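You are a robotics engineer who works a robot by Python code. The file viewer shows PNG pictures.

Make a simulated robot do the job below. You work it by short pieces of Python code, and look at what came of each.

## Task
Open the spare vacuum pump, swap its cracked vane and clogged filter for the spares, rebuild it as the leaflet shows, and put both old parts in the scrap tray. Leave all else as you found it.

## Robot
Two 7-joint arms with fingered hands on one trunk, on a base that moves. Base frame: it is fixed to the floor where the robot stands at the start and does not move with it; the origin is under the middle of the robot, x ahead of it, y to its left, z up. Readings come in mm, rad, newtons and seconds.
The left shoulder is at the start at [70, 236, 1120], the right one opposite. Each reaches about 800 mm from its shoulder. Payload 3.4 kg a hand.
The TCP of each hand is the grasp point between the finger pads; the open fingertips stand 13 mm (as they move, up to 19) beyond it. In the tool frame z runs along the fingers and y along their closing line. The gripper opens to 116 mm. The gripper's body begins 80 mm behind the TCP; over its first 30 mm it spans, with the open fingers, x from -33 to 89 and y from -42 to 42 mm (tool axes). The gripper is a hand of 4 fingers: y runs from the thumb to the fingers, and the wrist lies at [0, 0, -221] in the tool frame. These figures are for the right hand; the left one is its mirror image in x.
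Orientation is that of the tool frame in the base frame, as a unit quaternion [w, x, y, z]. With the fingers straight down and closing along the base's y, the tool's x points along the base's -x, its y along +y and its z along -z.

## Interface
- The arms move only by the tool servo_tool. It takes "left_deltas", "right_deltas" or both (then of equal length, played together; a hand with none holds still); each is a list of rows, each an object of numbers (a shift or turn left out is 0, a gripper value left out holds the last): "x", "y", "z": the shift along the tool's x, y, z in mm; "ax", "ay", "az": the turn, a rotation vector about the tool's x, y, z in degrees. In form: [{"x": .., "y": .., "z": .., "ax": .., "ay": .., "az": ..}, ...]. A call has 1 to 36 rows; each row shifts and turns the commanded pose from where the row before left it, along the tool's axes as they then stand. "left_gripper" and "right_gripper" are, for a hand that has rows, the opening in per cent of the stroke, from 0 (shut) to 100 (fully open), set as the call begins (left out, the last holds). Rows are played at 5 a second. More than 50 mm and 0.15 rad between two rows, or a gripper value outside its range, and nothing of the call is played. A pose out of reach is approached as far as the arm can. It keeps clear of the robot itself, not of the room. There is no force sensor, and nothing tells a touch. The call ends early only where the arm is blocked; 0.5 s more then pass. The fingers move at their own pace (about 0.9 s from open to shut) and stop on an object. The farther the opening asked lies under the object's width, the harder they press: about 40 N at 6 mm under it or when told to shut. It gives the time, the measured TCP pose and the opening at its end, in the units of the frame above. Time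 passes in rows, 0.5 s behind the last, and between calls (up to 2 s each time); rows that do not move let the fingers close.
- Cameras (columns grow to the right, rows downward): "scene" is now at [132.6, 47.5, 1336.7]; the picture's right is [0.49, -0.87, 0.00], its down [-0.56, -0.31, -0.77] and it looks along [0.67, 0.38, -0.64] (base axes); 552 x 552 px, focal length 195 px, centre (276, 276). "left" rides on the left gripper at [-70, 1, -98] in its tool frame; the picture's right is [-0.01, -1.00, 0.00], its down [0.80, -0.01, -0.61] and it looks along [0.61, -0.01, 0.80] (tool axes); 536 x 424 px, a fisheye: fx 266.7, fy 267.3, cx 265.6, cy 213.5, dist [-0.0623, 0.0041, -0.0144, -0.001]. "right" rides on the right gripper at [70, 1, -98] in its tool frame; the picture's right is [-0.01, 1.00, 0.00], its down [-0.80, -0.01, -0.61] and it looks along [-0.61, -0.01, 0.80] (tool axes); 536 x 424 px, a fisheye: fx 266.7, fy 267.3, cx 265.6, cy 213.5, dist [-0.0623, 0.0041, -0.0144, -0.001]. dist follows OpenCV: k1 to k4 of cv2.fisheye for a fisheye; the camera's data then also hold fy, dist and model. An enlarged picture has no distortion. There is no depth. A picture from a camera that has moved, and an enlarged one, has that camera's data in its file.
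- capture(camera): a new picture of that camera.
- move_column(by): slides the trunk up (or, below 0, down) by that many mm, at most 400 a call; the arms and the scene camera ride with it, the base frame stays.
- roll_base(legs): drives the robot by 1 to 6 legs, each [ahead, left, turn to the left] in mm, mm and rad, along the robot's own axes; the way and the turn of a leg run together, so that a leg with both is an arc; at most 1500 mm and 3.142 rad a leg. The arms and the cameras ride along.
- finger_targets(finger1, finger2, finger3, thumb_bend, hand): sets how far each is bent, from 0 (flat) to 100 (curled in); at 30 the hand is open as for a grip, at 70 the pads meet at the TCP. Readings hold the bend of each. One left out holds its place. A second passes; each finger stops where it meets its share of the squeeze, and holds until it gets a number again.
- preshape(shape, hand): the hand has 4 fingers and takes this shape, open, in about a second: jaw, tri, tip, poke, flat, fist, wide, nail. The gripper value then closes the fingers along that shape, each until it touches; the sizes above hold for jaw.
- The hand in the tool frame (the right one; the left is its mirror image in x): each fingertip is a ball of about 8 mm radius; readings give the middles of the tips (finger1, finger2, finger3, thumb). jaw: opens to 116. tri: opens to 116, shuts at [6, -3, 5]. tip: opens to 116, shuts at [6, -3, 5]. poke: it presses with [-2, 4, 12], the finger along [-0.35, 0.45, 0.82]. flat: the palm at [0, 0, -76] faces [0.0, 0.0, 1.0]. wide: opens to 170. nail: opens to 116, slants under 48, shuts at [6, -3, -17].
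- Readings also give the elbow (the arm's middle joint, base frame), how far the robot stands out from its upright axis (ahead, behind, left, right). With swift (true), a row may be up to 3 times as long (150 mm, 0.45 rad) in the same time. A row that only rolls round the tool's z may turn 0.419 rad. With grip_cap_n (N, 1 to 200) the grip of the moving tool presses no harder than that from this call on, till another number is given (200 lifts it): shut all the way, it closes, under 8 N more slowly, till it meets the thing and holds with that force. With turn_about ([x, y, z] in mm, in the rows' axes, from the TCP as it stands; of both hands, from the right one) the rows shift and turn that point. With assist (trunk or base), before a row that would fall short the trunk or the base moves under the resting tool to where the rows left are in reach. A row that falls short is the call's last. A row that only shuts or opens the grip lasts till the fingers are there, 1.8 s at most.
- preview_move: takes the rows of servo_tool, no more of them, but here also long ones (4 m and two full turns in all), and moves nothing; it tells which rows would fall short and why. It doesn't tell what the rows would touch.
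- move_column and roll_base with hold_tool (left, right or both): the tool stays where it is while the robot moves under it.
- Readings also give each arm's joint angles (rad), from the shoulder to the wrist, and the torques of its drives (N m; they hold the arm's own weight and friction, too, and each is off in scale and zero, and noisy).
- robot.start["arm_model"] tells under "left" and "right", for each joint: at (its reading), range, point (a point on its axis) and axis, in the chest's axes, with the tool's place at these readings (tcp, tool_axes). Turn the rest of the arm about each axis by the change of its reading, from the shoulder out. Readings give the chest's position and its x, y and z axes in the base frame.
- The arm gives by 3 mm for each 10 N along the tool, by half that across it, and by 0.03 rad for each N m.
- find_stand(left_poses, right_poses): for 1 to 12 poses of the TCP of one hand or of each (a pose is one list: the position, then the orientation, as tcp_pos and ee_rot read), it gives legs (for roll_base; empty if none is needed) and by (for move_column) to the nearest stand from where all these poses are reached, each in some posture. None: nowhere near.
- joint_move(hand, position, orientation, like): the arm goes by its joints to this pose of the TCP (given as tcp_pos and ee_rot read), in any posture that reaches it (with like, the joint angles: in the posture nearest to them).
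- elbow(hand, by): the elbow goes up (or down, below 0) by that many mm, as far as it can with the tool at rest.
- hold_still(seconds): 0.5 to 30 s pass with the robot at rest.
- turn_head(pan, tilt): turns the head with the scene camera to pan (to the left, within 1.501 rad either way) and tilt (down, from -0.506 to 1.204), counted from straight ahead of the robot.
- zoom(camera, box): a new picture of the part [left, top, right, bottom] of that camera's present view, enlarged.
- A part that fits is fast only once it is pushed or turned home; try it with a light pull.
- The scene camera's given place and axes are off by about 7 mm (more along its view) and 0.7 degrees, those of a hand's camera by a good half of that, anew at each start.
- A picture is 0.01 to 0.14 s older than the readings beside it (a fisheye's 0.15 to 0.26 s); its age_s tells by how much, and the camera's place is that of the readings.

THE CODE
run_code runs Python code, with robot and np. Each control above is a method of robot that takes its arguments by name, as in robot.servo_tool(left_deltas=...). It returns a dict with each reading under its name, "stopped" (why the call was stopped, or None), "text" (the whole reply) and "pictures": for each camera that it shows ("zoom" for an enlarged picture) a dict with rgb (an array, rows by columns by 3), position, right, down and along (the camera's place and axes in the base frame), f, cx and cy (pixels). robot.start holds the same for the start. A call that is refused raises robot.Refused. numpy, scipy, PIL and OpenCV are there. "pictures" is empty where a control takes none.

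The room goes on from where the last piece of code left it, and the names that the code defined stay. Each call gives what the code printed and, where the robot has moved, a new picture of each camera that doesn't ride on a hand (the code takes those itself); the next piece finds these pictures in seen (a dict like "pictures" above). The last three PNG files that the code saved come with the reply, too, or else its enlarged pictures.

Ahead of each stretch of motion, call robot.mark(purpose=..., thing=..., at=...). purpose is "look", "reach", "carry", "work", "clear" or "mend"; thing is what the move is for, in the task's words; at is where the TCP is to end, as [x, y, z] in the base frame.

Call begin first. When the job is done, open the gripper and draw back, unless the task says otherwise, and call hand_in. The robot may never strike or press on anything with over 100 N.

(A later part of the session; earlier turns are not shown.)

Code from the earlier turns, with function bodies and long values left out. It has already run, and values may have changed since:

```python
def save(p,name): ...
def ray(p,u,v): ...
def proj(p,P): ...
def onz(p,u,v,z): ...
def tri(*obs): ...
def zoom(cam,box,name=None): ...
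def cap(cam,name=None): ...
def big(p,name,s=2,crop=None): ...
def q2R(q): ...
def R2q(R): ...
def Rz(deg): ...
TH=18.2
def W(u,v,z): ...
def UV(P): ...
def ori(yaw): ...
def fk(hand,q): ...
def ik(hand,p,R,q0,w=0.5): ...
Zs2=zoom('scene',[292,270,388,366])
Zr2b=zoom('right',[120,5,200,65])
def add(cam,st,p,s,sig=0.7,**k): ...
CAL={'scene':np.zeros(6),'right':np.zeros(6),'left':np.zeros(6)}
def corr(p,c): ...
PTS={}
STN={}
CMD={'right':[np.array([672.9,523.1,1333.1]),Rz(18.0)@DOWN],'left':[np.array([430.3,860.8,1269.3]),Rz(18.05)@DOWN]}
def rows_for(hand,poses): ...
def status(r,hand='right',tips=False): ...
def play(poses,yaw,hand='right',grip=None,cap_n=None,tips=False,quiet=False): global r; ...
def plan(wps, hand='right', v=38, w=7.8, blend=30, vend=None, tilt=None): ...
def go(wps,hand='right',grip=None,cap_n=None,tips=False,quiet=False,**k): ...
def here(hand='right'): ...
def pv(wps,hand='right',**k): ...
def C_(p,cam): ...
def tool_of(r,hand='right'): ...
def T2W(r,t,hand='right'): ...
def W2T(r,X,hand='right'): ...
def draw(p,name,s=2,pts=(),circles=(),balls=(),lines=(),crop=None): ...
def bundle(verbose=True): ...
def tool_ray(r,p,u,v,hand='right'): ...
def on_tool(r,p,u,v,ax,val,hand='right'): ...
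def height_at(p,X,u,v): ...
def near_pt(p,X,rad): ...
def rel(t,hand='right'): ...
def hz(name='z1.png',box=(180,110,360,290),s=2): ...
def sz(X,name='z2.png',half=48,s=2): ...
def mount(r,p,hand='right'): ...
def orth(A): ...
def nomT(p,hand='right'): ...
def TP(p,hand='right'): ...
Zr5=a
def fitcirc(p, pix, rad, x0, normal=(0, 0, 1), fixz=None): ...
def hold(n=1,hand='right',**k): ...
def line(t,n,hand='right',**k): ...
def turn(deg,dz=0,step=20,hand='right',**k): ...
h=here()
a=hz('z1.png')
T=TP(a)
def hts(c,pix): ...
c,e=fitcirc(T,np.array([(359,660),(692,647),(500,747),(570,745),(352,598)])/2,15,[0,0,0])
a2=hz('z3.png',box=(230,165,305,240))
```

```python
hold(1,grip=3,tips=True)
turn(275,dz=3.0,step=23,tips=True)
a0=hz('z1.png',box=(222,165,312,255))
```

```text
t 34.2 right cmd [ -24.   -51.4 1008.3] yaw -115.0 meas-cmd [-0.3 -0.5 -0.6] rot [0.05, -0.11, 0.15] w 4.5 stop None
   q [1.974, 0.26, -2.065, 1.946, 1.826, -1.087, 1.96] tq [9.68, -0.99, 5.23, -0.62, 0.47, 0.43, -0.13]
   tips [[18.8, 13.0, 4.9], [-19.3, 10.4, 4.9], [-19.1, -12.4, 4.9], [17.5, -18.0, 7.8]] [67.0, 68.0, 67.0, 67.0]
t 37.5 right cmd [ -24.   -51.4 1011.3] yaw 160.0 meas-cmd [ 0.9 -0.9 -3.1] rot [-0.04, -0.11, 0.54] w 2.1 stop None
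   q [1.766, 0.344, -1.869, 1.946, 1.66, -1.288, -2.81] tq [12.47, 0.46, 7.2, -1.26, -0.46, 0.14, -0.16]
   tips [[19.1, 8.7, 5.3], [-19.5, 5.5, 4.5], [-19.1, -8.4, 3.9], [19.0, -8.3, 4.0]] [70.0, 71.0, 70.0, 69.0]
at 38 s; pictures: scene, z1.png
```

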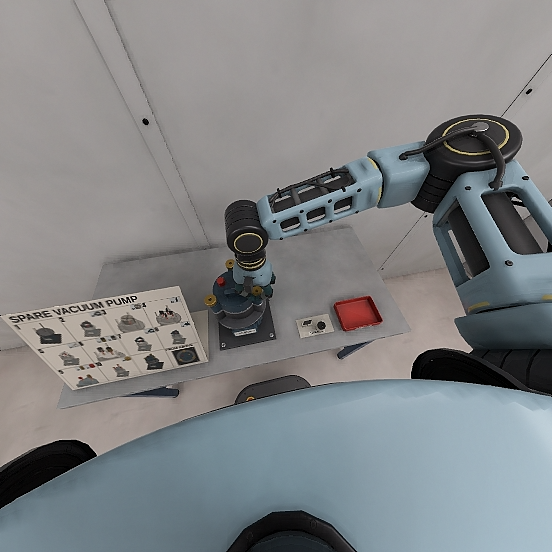

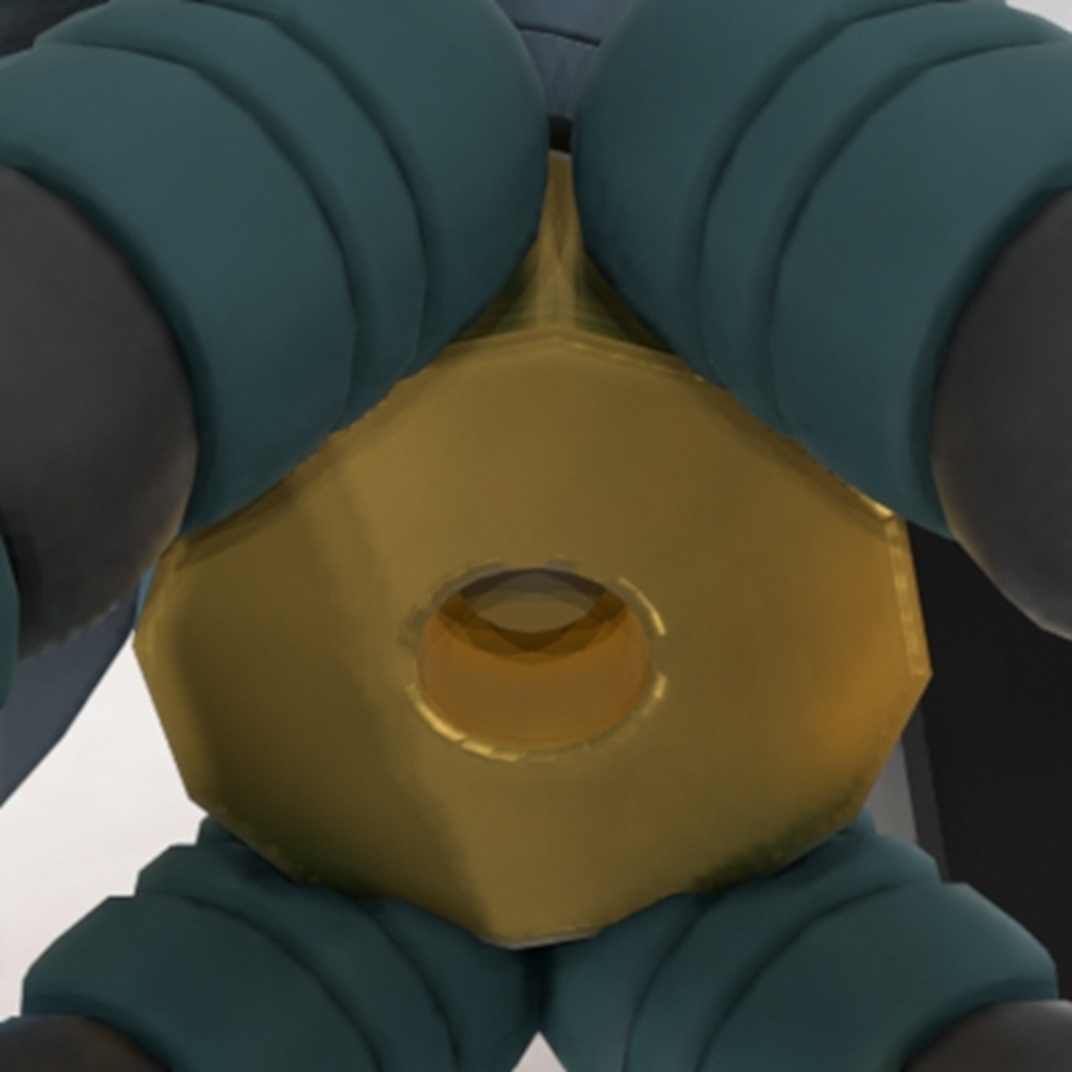

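```python
h=here(); line(h+[0,0,4,0],2,tips=True)
a0=hz('z1.png',box=(222,165,312,255))
```

```text
t 38.4 right cmd [ -24.   -51.4 1015.3] yaw 160.0 meas-cmd [ 0.8 -1.  -4.1] rot [-0.11, 0.04, 0.2] w 1.9 stop None
   q [1.768, 0.346, -1.866, 1.944, 1.665, -1.295, -2.81] tq [14.69, 1.33, 8.42, -1.98, -0.61, -0.25, -0.14]
   tips [[19.1, 8.7, 5.3], [-19.4, 6.8, 4.3], [-19.8, -8.9, 4.2], [18.5, -8.6, 5.2]] [69.0, 71.0, 70.0, 69.0]
at 38 s; pictures: scene, z1.png
```

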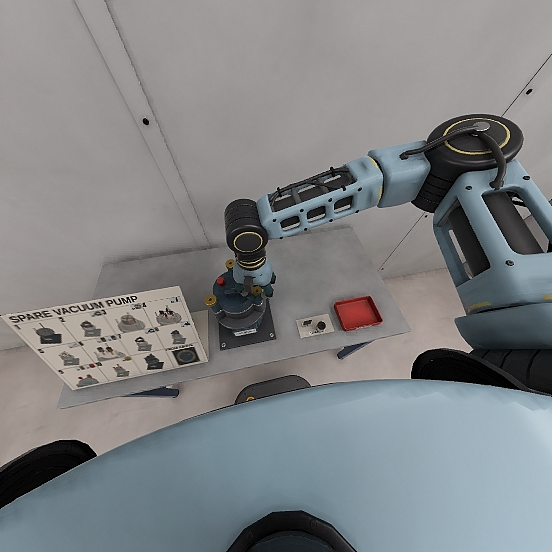

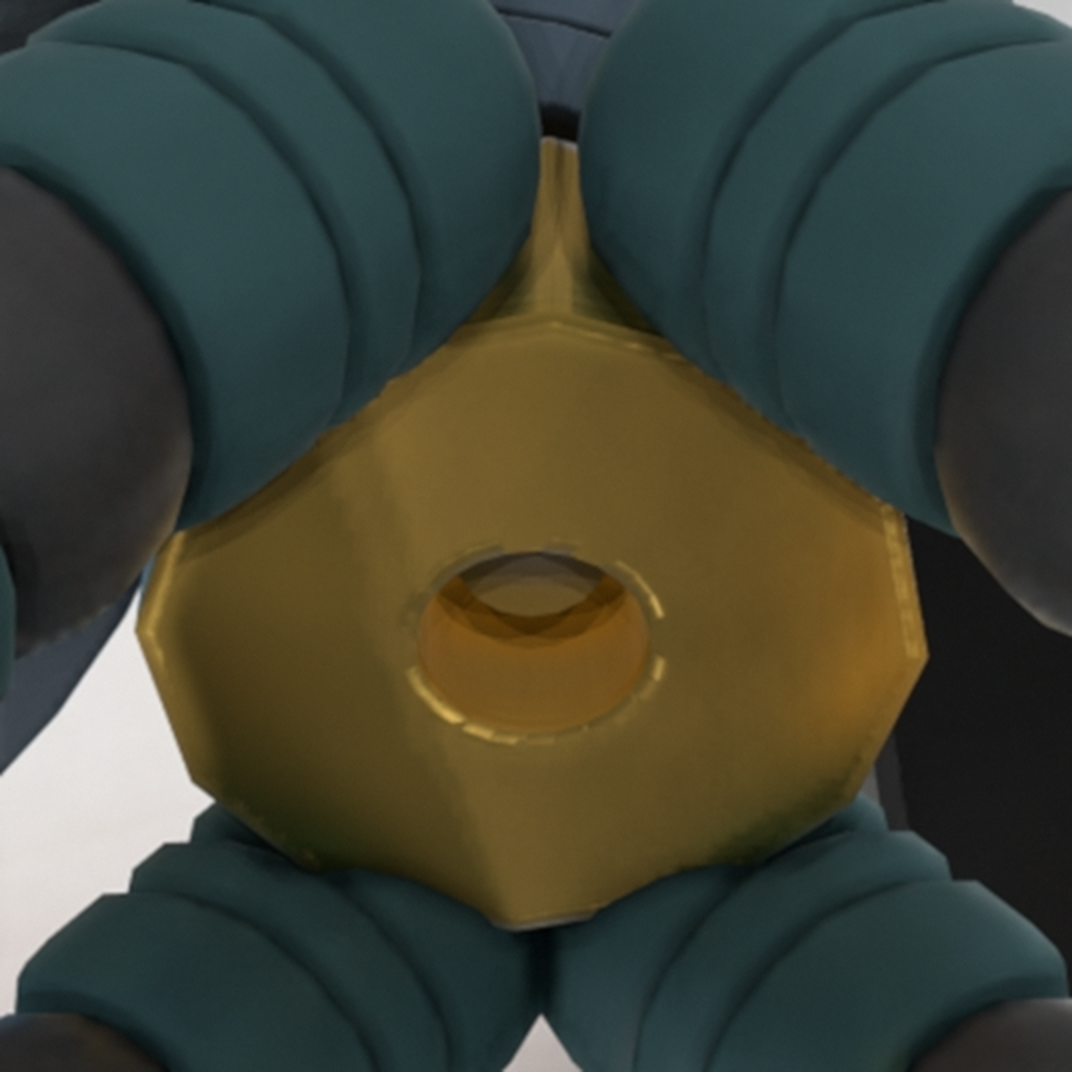

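```python
def sweep(c,yaw1,z1,bump=0,step=23,**k):
    s=here(); deg=yaw1-s[3]; n=int(np.ceil(abs(deg)/step))+1
    wt=np.ones(n); wt[0]=wt[-1]=0.5; f=np.cumsum(wt)/wt.sum()
    return play([(W(s[0]+(c[0]-s[0])*x,s[1]+(c[1]-s[1])*x,s[2]+(z1-s[2])*x+bump*min(1,4*x,4*(1-x))),ori(s[3]+deg*x)) for x in f],yaw1,**k)
cFR=(-24.1,-51.2)
sweep(cFR,-165,1010.0,bump=2,grip=16)
hold(1,grip=2.5,tips=True)
sweep(cFR,162,1015.0,tips=True)
a0=hz('z1.png',box=(222,165,312,255))
```

```text
t 42.1 right cmd [ -24.1  -51.2 1010. ] yaw -165.0 meas-cmd [-0.   0.8 -3.2] rot [-0.11, 0.12, 0.04] w 18.3 stop None
   q [2.061, 0.201, -2.147, 1.937, 1.92, -1.002, 2.796] tq [11.17, 0.24, 4.84, -2.26, -0.12, 0.19, -0.02]
t 43.4 right cmd [ -24.1  -51.2 1010. ] yaw -165.0 meas-cmd [ 1.6 -1.2 -3.9] rot [-0.22, 0.24, 0.04] w 4.3 stop None
   q [2.059, 0.199, -2.149, 1.937, 1.918, -1.002, 2.794] tq [11.46, 0.46, 7.56, -2.4, 0.12, 0.68, -0.19]
   tips [[19.0, 6.1, 1.9], [-18.4, 6.0, 3.3], [-18.7, -5.5, 1.9], [20.1, -0.8, -0.1]] [72.0, 71.0, 72.0, 78.0]
t 47.3 right cmd [ -24.1  -51.2 1015. ] yaw 162.0 meas-cmd [ 1.  -2.6 -5.1] rot [-0.33, 0.47, 0.49] w 0.5 stop None
   q [1.766, 0.34, -1.864, 1.936, 1.67, -1.302, -2.855] tq [12.16, -0.42, 8.29, -1.5, -0.3, 0.99, -0.14]
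   tips [[20.0, 8.2, 4.5], [-18.3, 8.8, 4.4], [-19.6, -10.2, 5.4], [20.1, -4.6, 2.3]] [70.0, 70.0, 69.0, 72.0]
at 47 s; pictures: scene, z1.png
```

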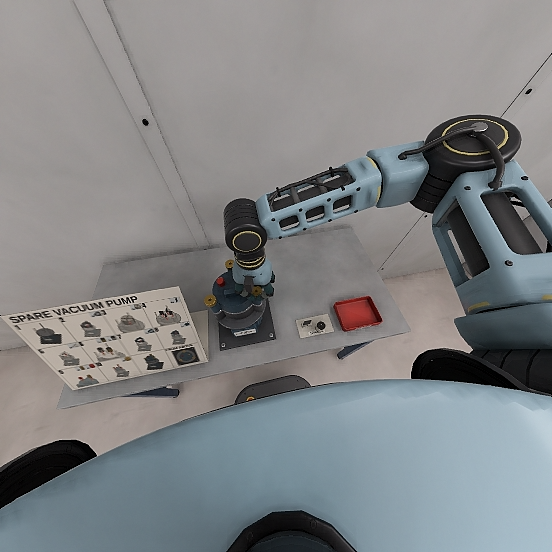

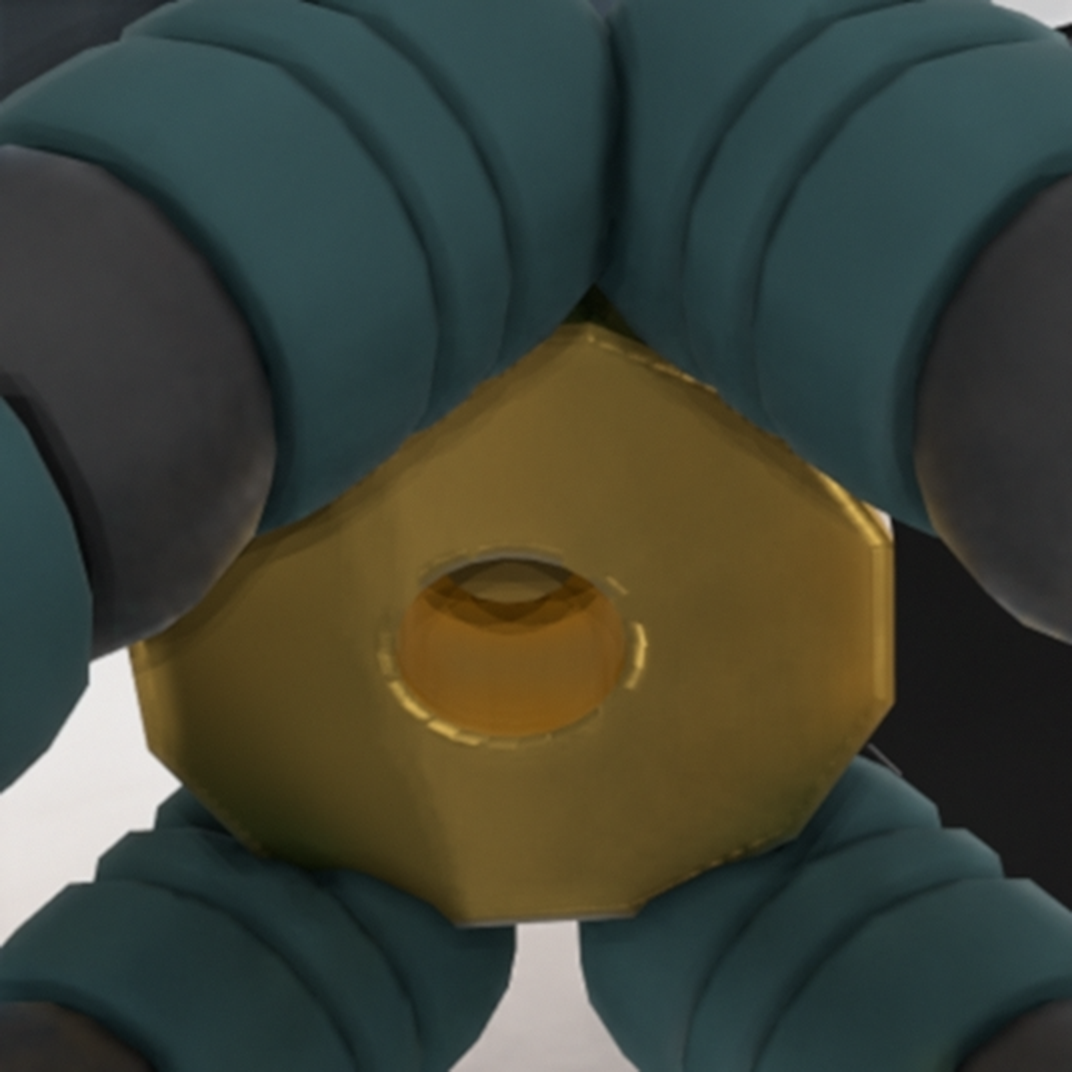

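```python
print(fitcirc(TP(a0),np.array([(893,702),(892,535),(800,836),(636,917),(462,926),(150,750),(590,322)])/2,15,[0,0,0]))
sweep(cFR,-165,1013.0,bump=2,grip=16)
a1=hz('z2.png',box=(222,165,312,255))
hold(1,grip=3.5,tips=True)
sweep(cFR,162,1018.0,tips=True)
a0=hz('z1.png',box=(222,165,312,255))
```

```text
(array([ 0.5, -1.6, -1.7]), array([-0. ,  0. ,  0.1,  0.1, -0.2,  0.1, -0.1]))
t 51.1 right cmd [ -24.1  -51.2 1013. ] yaw -165.0 meas-cmd [ 0.5 -1.6 -2.8] rot [-0.11, 0.23, 0.26] w 19.6 stop None
   q [2.073, 0.199, -2.15, 1.937, 1.936, -0.998, 2.784] tq [10.87, 0.47, 5.05, -2.0, -0.16, 0.13, -0.03]
t 52.6 right cmd [ -24.1  -51.2 1013. ] yaw -165.0 meas-cmd [ 1.3 -2.8 -4.6] rot [-0.33, 0.35, 0.26] w 6.8 stop None
   q [2.072, 0.197, -2.154, 1.939, 1.932, -0.998, 2.786] tq [11.98, 0.95, 6.76, -2.06, 0.18, 1.22, -0.1]
   tips [[19.5, 6.9, 3.4], [-19.0, 5.3, 1.3], [-19.2, -5.1, 1.7], [19.6, -4.4, 1.2]] [71.0, 72.0, 72.0, 78.0]
t 56.6 right cmd [ -24.1  -51.2 1018. ] yaw 162.0 meas-cmd [ 0.5 -4.9 -4. ] rot [-0.33, 0.11, -0.09] w 0.0 stop None
   q [1.775, 0.346, -1.859, 1.944, 1.676, -1.306, -2.841] tq [12.48, -2.04, 8.58, -1.65, -0.65, 1.83, -0.11]
   tips [[19.2, 7.8, 4.8], [-18.8, 8.5, 4.9], [-18.7, -3.0, 3.0], [20.7, -1.1, 2.6]] [70.0, 70.0, 73.0, 74.0]
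at 57 s; pictures: scene, z2.png, z1.png
```

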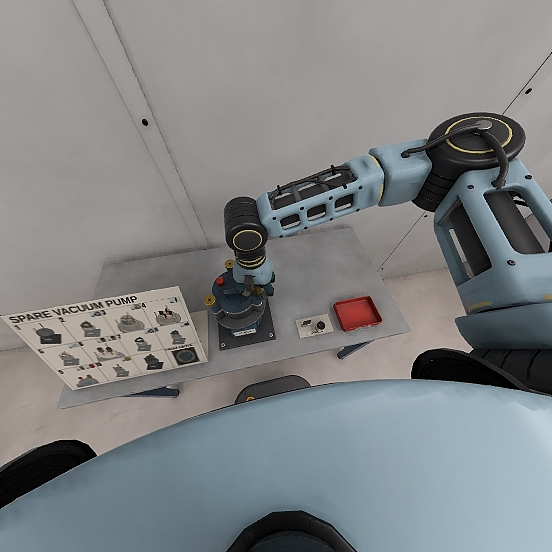

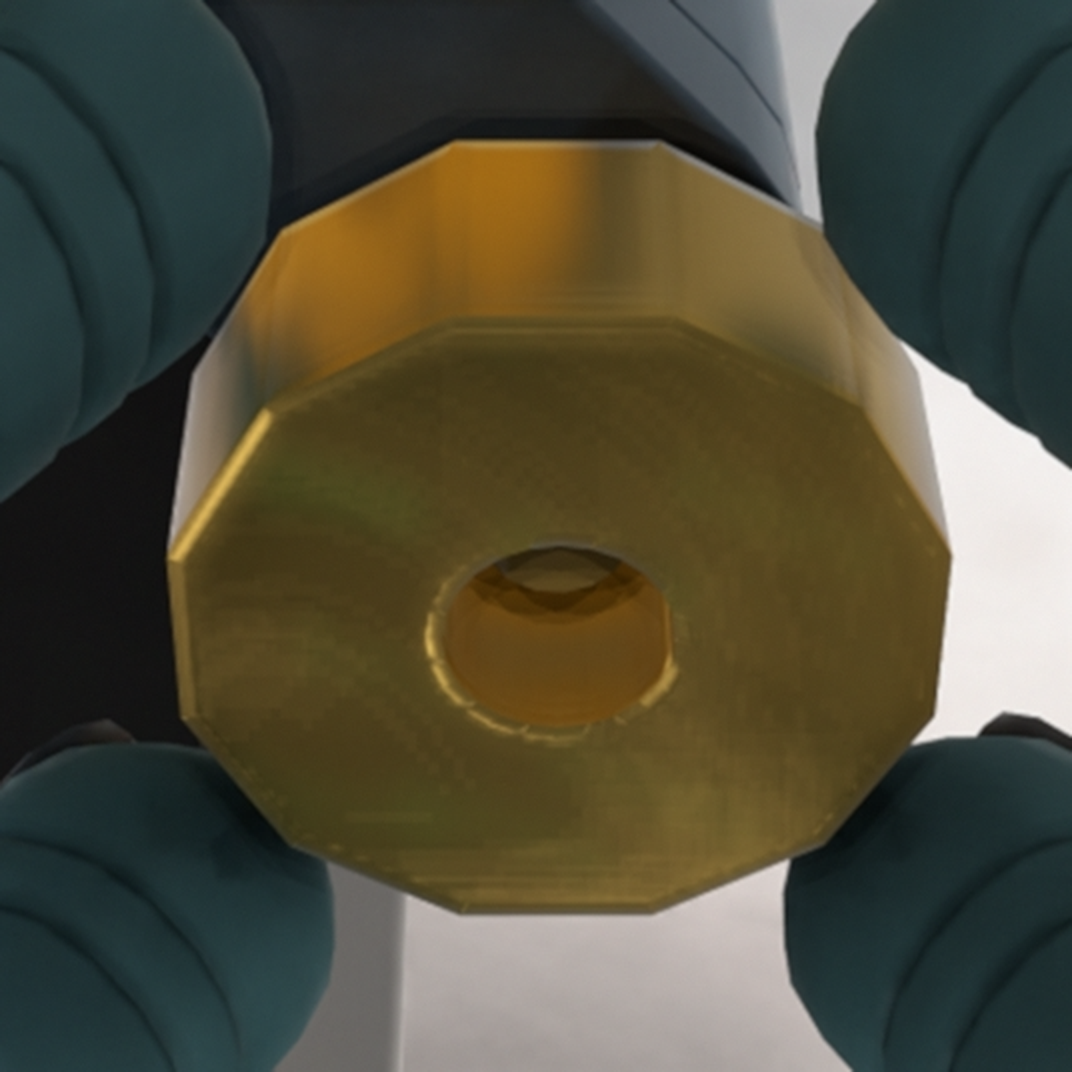

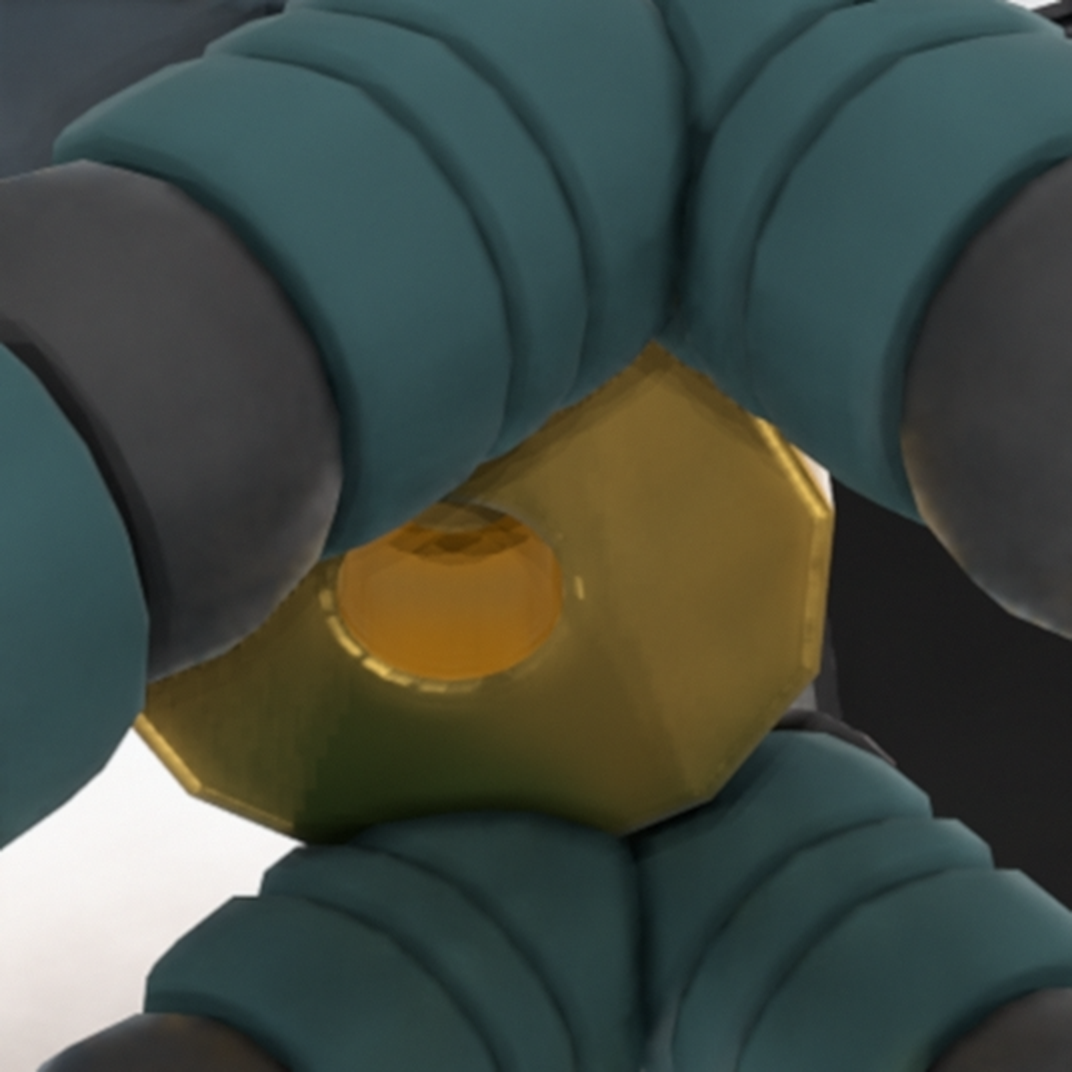

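```python
print(fitcirc(TP(a1),np.array([(168,553),(951,555),(181,717),(935,716),(460,912),(655,912),(296,847),(823,847)])/2,15,[0,0,0]))
def rebase(d,hand='right'): CMD[hand][0]=CMD[hand][0]+Rz(TH)@np.array(d,float)
sweep(cFR,-165,1014.0,bump=2,grip=16)
a1=hz('z2.png',box=(222,165,312,255))
hold(1,grip=0,cap_n=8,tips=True)
a2=hz('z3.png',box=(222,165,312,255))
```

```text
(array([ 1.7,  0.2, -2.4]), array([-0. , -0.1,  0.1,  0. , -0.1, -0.1, -0. ,  0.1]))
t 60.5 right cmd [ -24.1  -51.2 1014. ] yaw -165.0 meas-cmd [ 2.1  0.1 -1.4] rot [-0.22, 0.24, -0.1] w 19.0 stop None
   q [2.068, 0.204, -2.14, 1.936, 1.93, -1.012, 2.793] tq [10.73, 0.78, 5.08, -2.24, -0.06, 0.09, -0.01]
t 61.7 right cmd [ -24.1  -51.2 1014. ] yaw -165.0 meas-cmd [ 0.9 -0.1 -3.7] rot [-0.34, 0.24, 0.04] w 2.5 stop None
   q [2.066, 0.204, -2.14, 1.936, 1.929, -1.011, 2.793] tq [11.21, 0.5, 5.19, -2.0, -0.11, 0.14, -0.07]
   tips [[19.0, 9.8, 4.6], [-19.2, 9.3, 4.5], [-19.2, -7.3, 5.1], [18.7, -9.9, 4.4]] [69.0, 69.0, 71.0, 69.0]
at 62 s; pictures: scene, z2.png, z3.png
```

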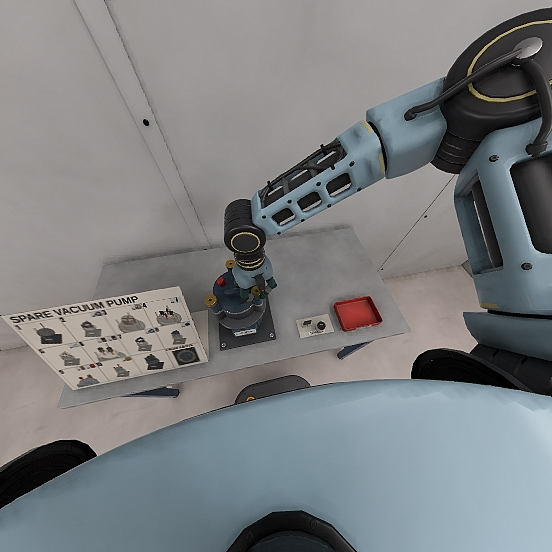

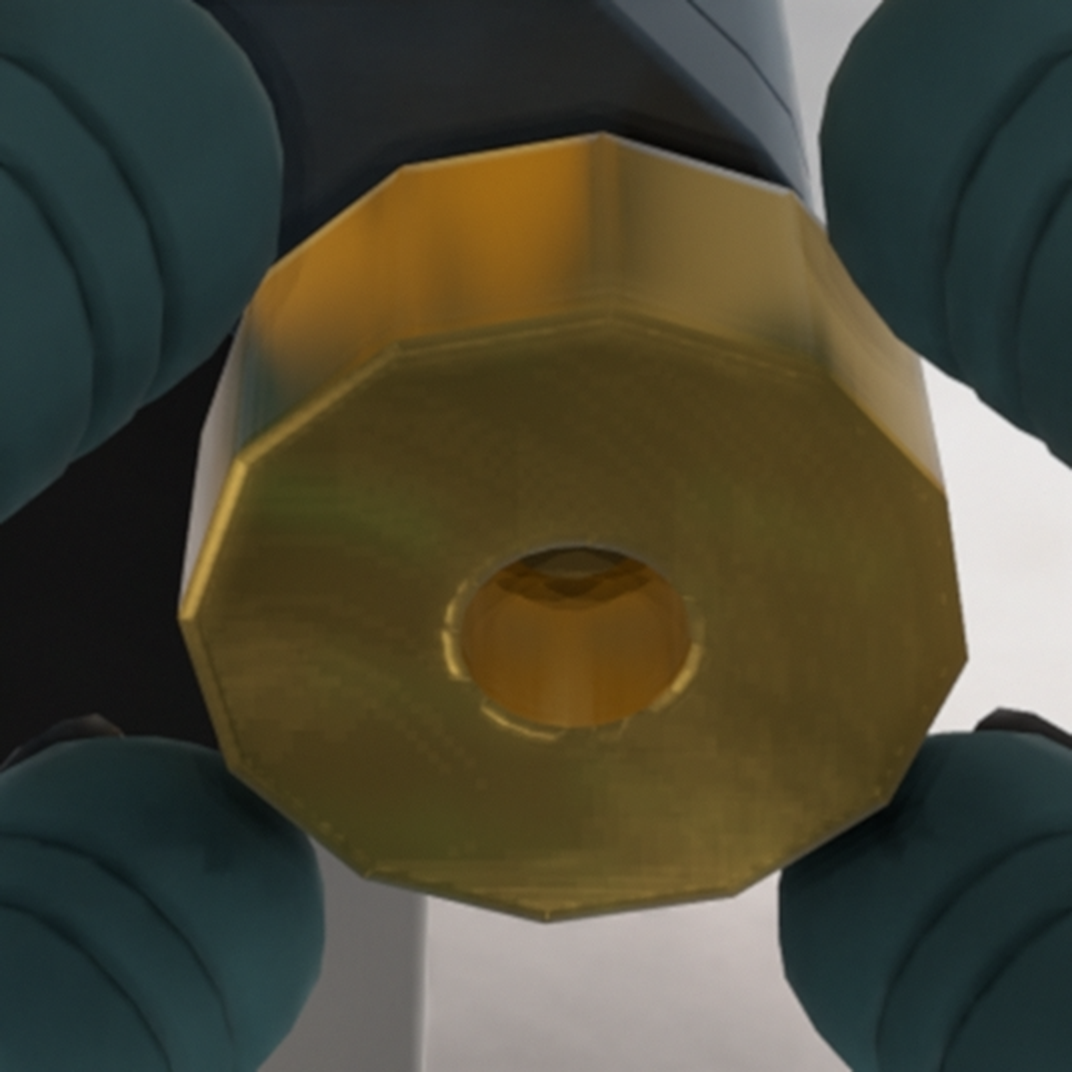

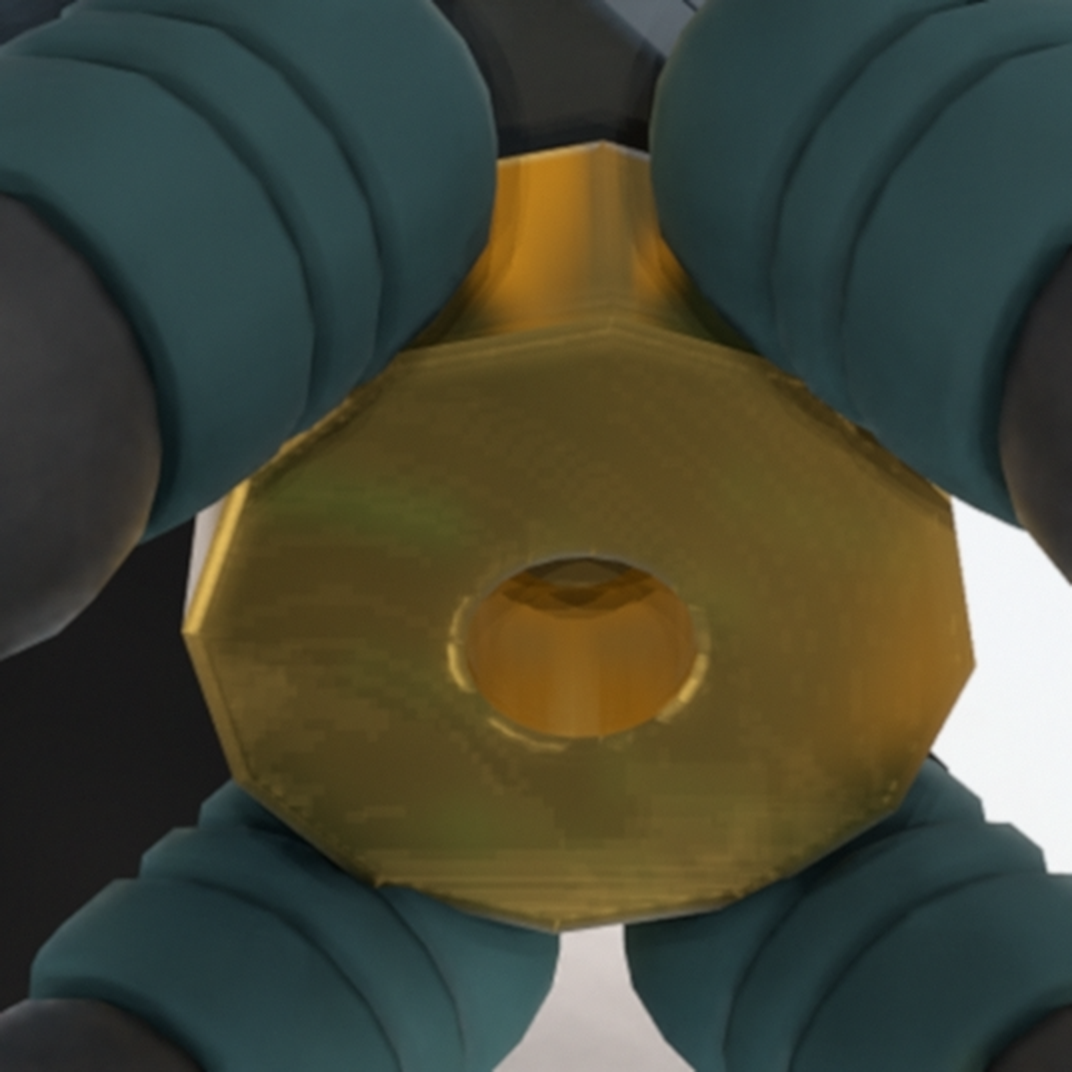

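```python
cFR=(-23.5,-51.3)
sweep(cFR,162,1018.0,tips=True)
a0=hz('z1.png',box=(222,165,312,255))
```

```text
t 65.5 right cmd [ -23.5  -51.3 1018. ] yaw 162.0 meas-cmd [-0.4 -0.1 -1.2] rot [-0.36, -0.0, 0.03] w 0.6 stop None
   q [1.773, 0.342, -1.855, 1.943, 1.672, -1.307, -2.84] tq [10.79, -0.88, 5.59, -1.08, -0.11, 0.22, -0.13]
   tips [[19.2, 8.8, 3.8], [-18.4, 7.2, 4.1], [-19.2, -7.3, 5.1], [19.0, -6.9, 3.7]] [70.0, 70.0, 71.0, 70.0]
at 66 s; pictures: scene, z1.png
```

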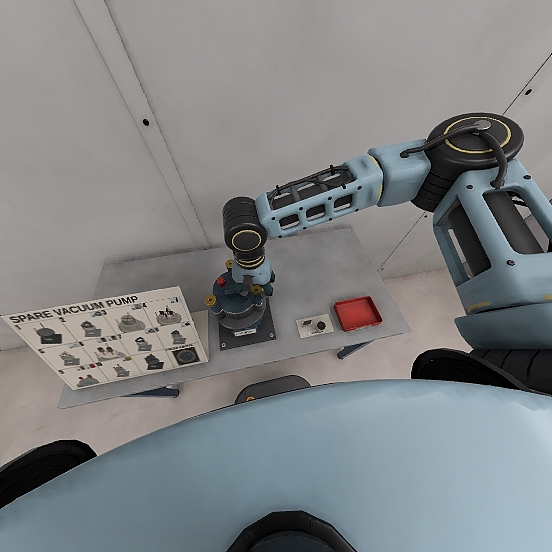

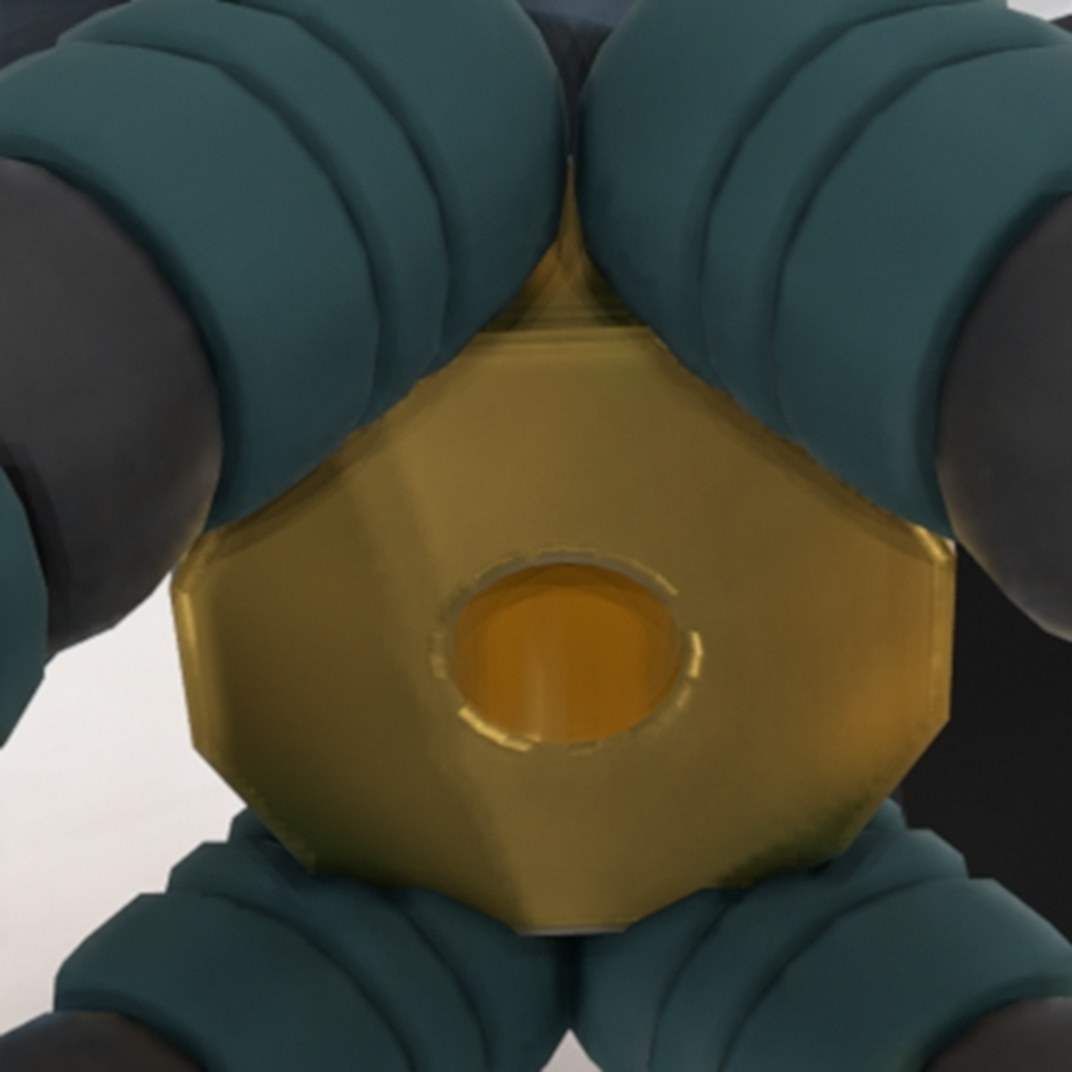

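```python
print(fitcirc(TP(a0),np.array([(171,585),(195,747),(949,720),(956,548),(520,934),(843,852),(310,868)])/2,15,[0,0,0]))
robot.mark(purpose='carry',thing='front right nut of the pump',at=W(-8,-270,756).tolist())
h=here()
go([h+[0,0,32,0],(-15,-170,1035,105),(-8,-270,900,40),(-8,-270,800,10)],blend=[14,70,60],tips=True)
R6=cap('right'); Zr6=zoom('right',[130,20,410,300]); big(Zr6,'z1.png',2)
b=sz(PTS['nFR'],'z2.png'); Zp6=b
b=sz(W(-30,-290,760),'z3.png'); Zs6=b
```

```text
(array([ 1.5,  0.5, -3.2]), array([-0. ,  0.1,  0. , -0.1, -0.1,  0.1,  0. ]))
t 70.6 right cmd [  -8. -270.  800.] yaw 10.0 meas-cmd [ 0.6 -0.8 -1.6] rot [-0.35, -0.09, 0.29] w 2.2 stop None
   q [1.386, 0.848, -2.178, 1.822, 1.192, -0.902, -0.604] tq [9.94, 0.12, 5.0, 1.0, -0.14, 0.05, -0.08]
   tips [[19.5, 7.7, 3.5], [-18.4, 7.2, 4.1], [-19.2, -7.3, 5.1], [19.0, -6.9, 3.7]] [70.0, 71.0, 71.0, 73.0]
at 71 s; pictures: scene, z1.png, z2.png, z3.png
```

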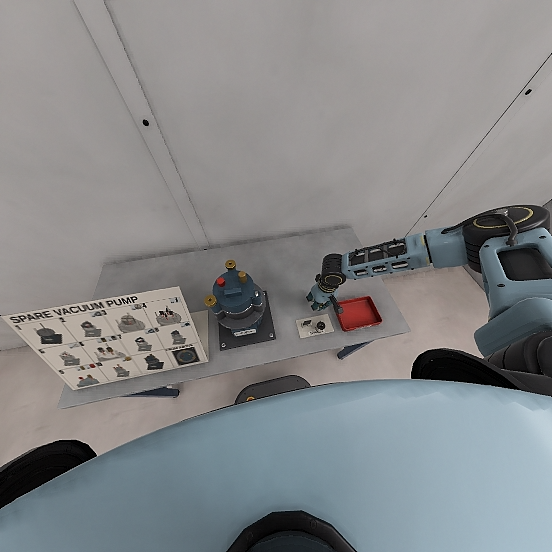

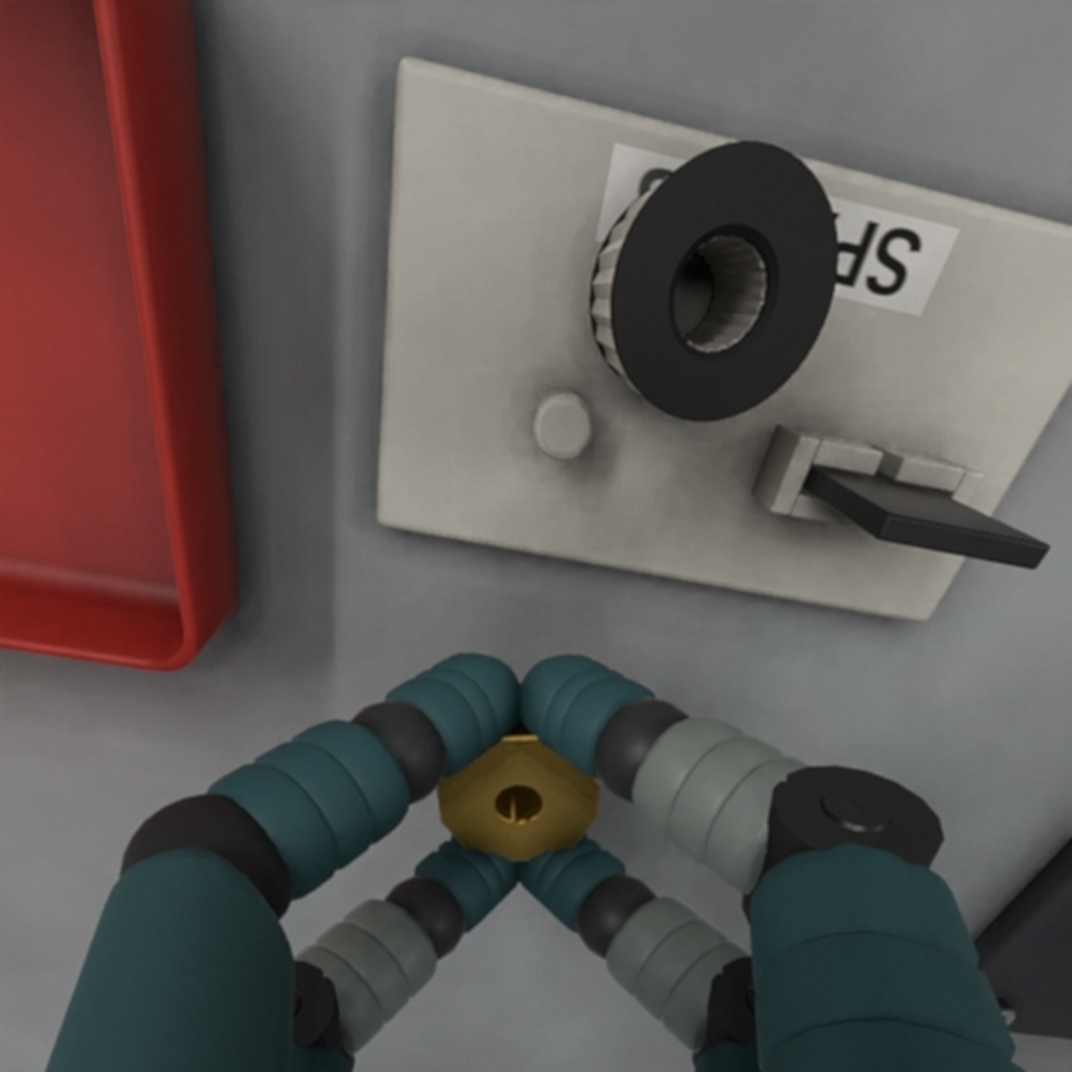

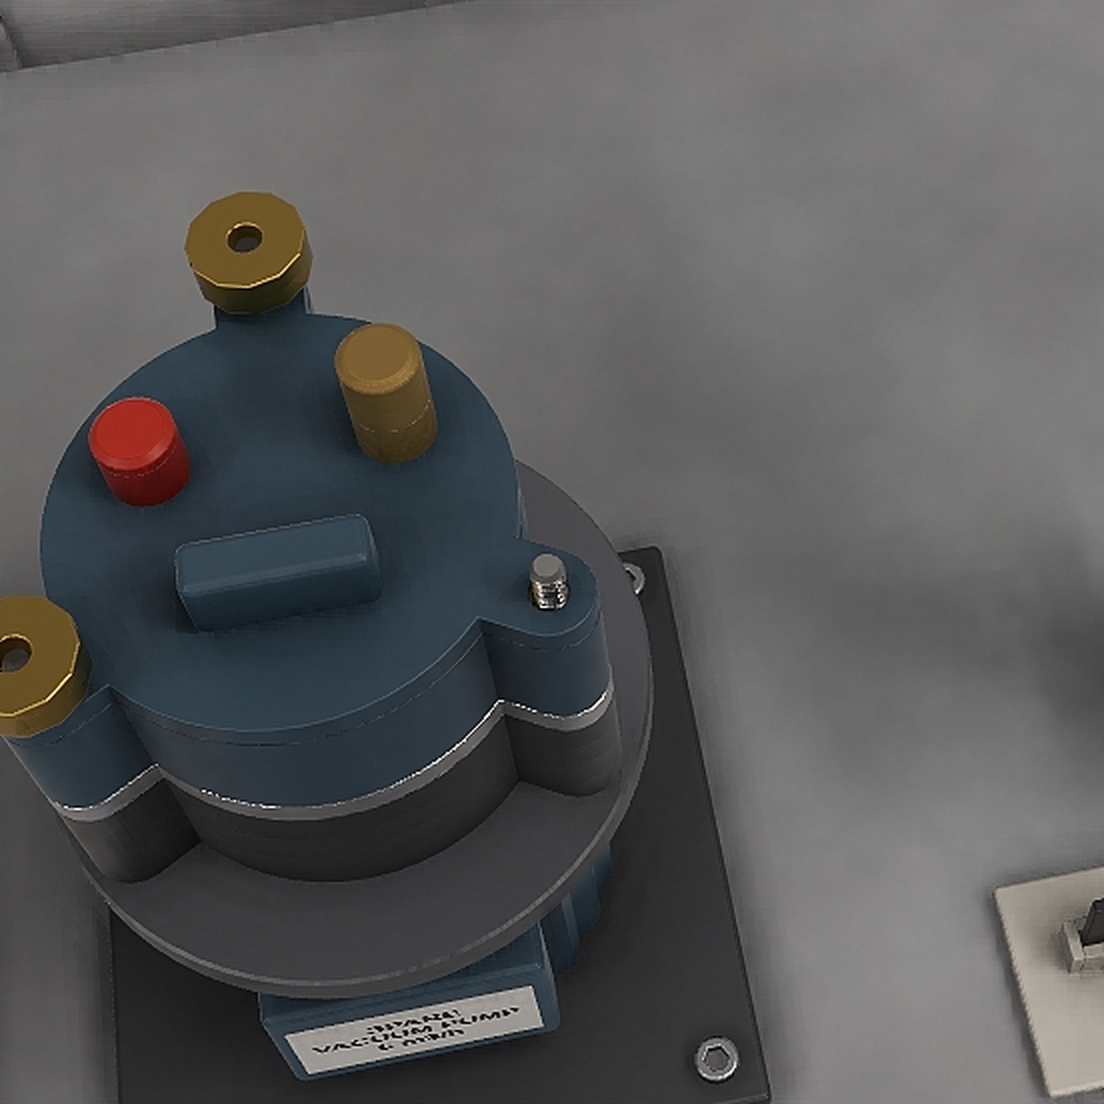

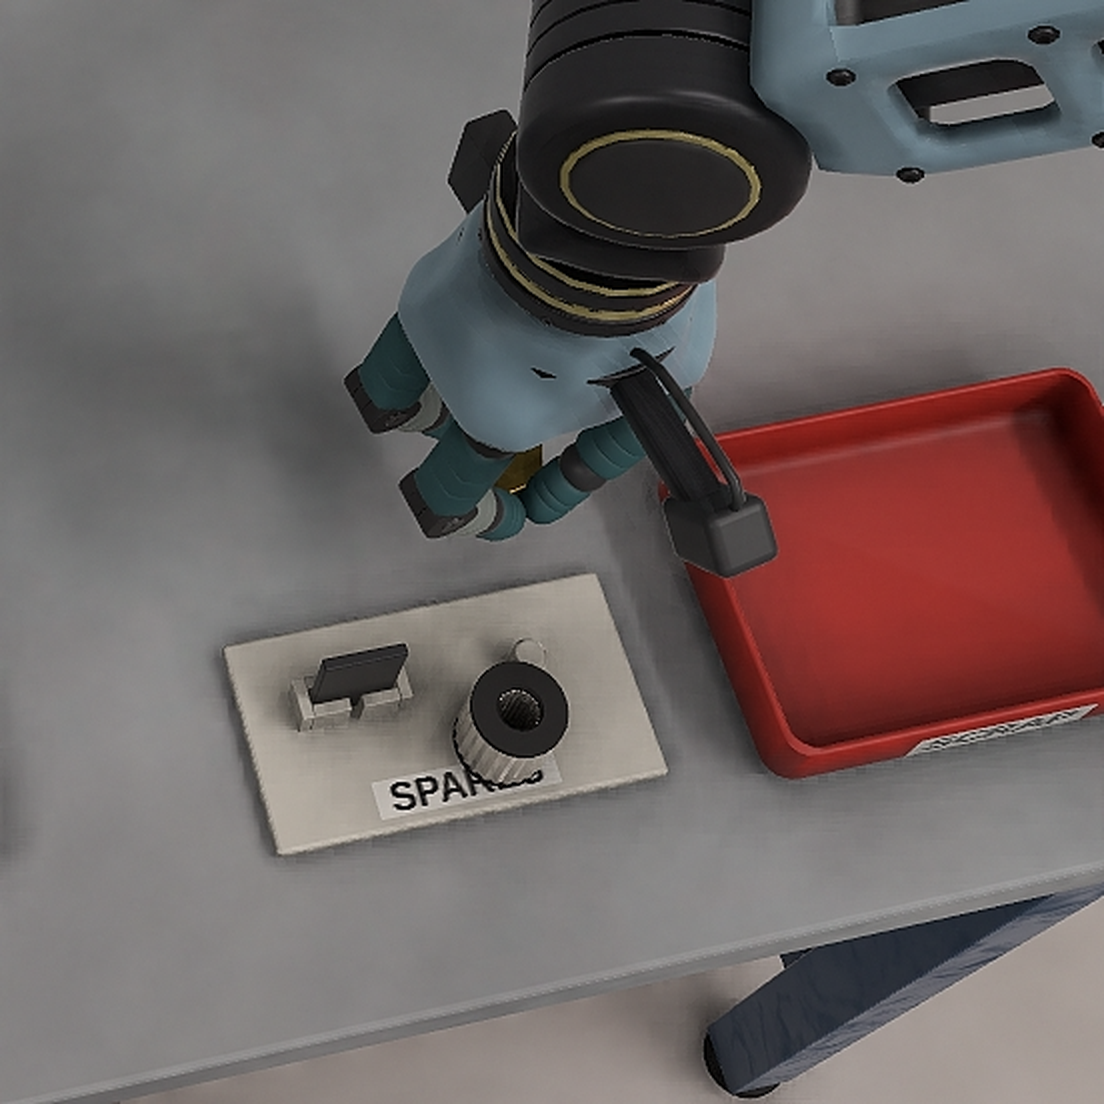

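```python
add('right','r6',Zr6,2,1.0,cFR=(401,58),cBR=(378,523),cBL=(928,620),fil=(722,289),peg=(562,425),vRF=(888,516),vRB=(880,540),vLF=(1049,546),vLB=(1035,569))
add('scene','s6',Zs6,2,cFL=(279,852),cFR=(667,770),cBR=(595,574),cBL=(222,648),fil=(520,708),vLB=(322,657),vLF=(323,665),vRB=(406,643),vRF=(408,651))
add('scene','s6',Zp6,2,nB=(244,237),nFL=(12,654),red=(133,431),brass=(379,355),bFR=(716,1058))
add('scene','s2',Zs2,2,peg=(349,585),vLB=(143,589),vLF=(144,597),vRB=(227,575),vRF=(229,583))
add('right','r2',Zr2b,2,peg=(593,705),vRF=(688,683),vRB=(692,699),vLF=(767,682),vLB=(772,698))
bundle()
ps=corr(Zs2,CAL['scene']+STN['s2'])
for n,(u,v) in dict(BL=(497,372),BR=(900,300),FR=(1047,590),FL=(618,692)).items(): print('tray',n,UV(onz(ps,u/2,v/2,770)))
a0=hz('z1.png',box=(222,165,312,255))
b=zoom('scene',[295,322,335,345]); big(b,'z2.png',2)
```

```text
scene [-3.7  2.8 -2.8 -4.   0.9  4.2] +- [1.2 1.2 1.1 1.7 1.8 1.7]
right [-1.7 -6.3  0.8 -4.7 -1.3  4. ] +- [0.2 0.2 0.5 1.1 1.4 1.7]
bBL [ 96.9  93.2 757.6] +- [0.9 0.8 1. ]
bBR [ 95.8 -77.6 757.6] +- [0.6 0.6 1. ]
bFL [-73.5  94.2 757.6] +- [0.7 0.6 1. ]
bFR [-74.6 -76.2 757.6] +- [0.5 0.5 1. ]
brass [  28.2  -22.2 1022.7] +- [0.4 0.4 0.9]
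cBL [ -36.2 -176.8  746.5] +- [0.5 0.5 0.9]
cBR [ -37.1 -305.5  746.5] +- [0.6 0.6 0.9]
cFL [-104.3 -176.7  746.5] +- [0.5 0.5 0.9]
cFR [-105.4 -305.   746.5] +- [0.6 0.6 0.9]
fil [ -85.4 -255.5  780.5] +- [0.5 0.5 0.9]
nB [  80.4    7.7 1008.1] +- [0.5 0.4 0.7]
nFL [ -23.2   68.1 1008. ] +- [0.5 0.5 0.7]
nFR [ -23.9  -51.6 1008.1] +- [0.4 0.4 0.7]
peg [ -62.6 -271.4  757.3] +- [0.6 0.6 1.2]
red [  28.6   37.9 1008.3] +- [0.5 0.4 0.9]
vLB [ -60.3 -198.2  791.7] +- [0.5 0.5 0.8]
vLF [ -63.6 -198.2  791.9] +- [0.5 0.5 0.8]
vRB [ -60.7 -224.3  791.7] +- [0.5 0.5 0.9]
vRF [ -63.9 -224.5  791.5] +- [0.5 0.5 0.8]
rms 0.6212189469338004 [('r4', 'cFL', [0.4, 2.2]), ('r4', 'cBR', [2.0, 0.2])]
tray BL [  -5.8 -340.8  770. ]
tray BR [  -9.  -485.8  770. ]
tray FR [-113.5 -484.5  770. ]
tray FL [-115.9 -337.9  770. ]
at 71 s; pictures: z1.png, z2.png
```

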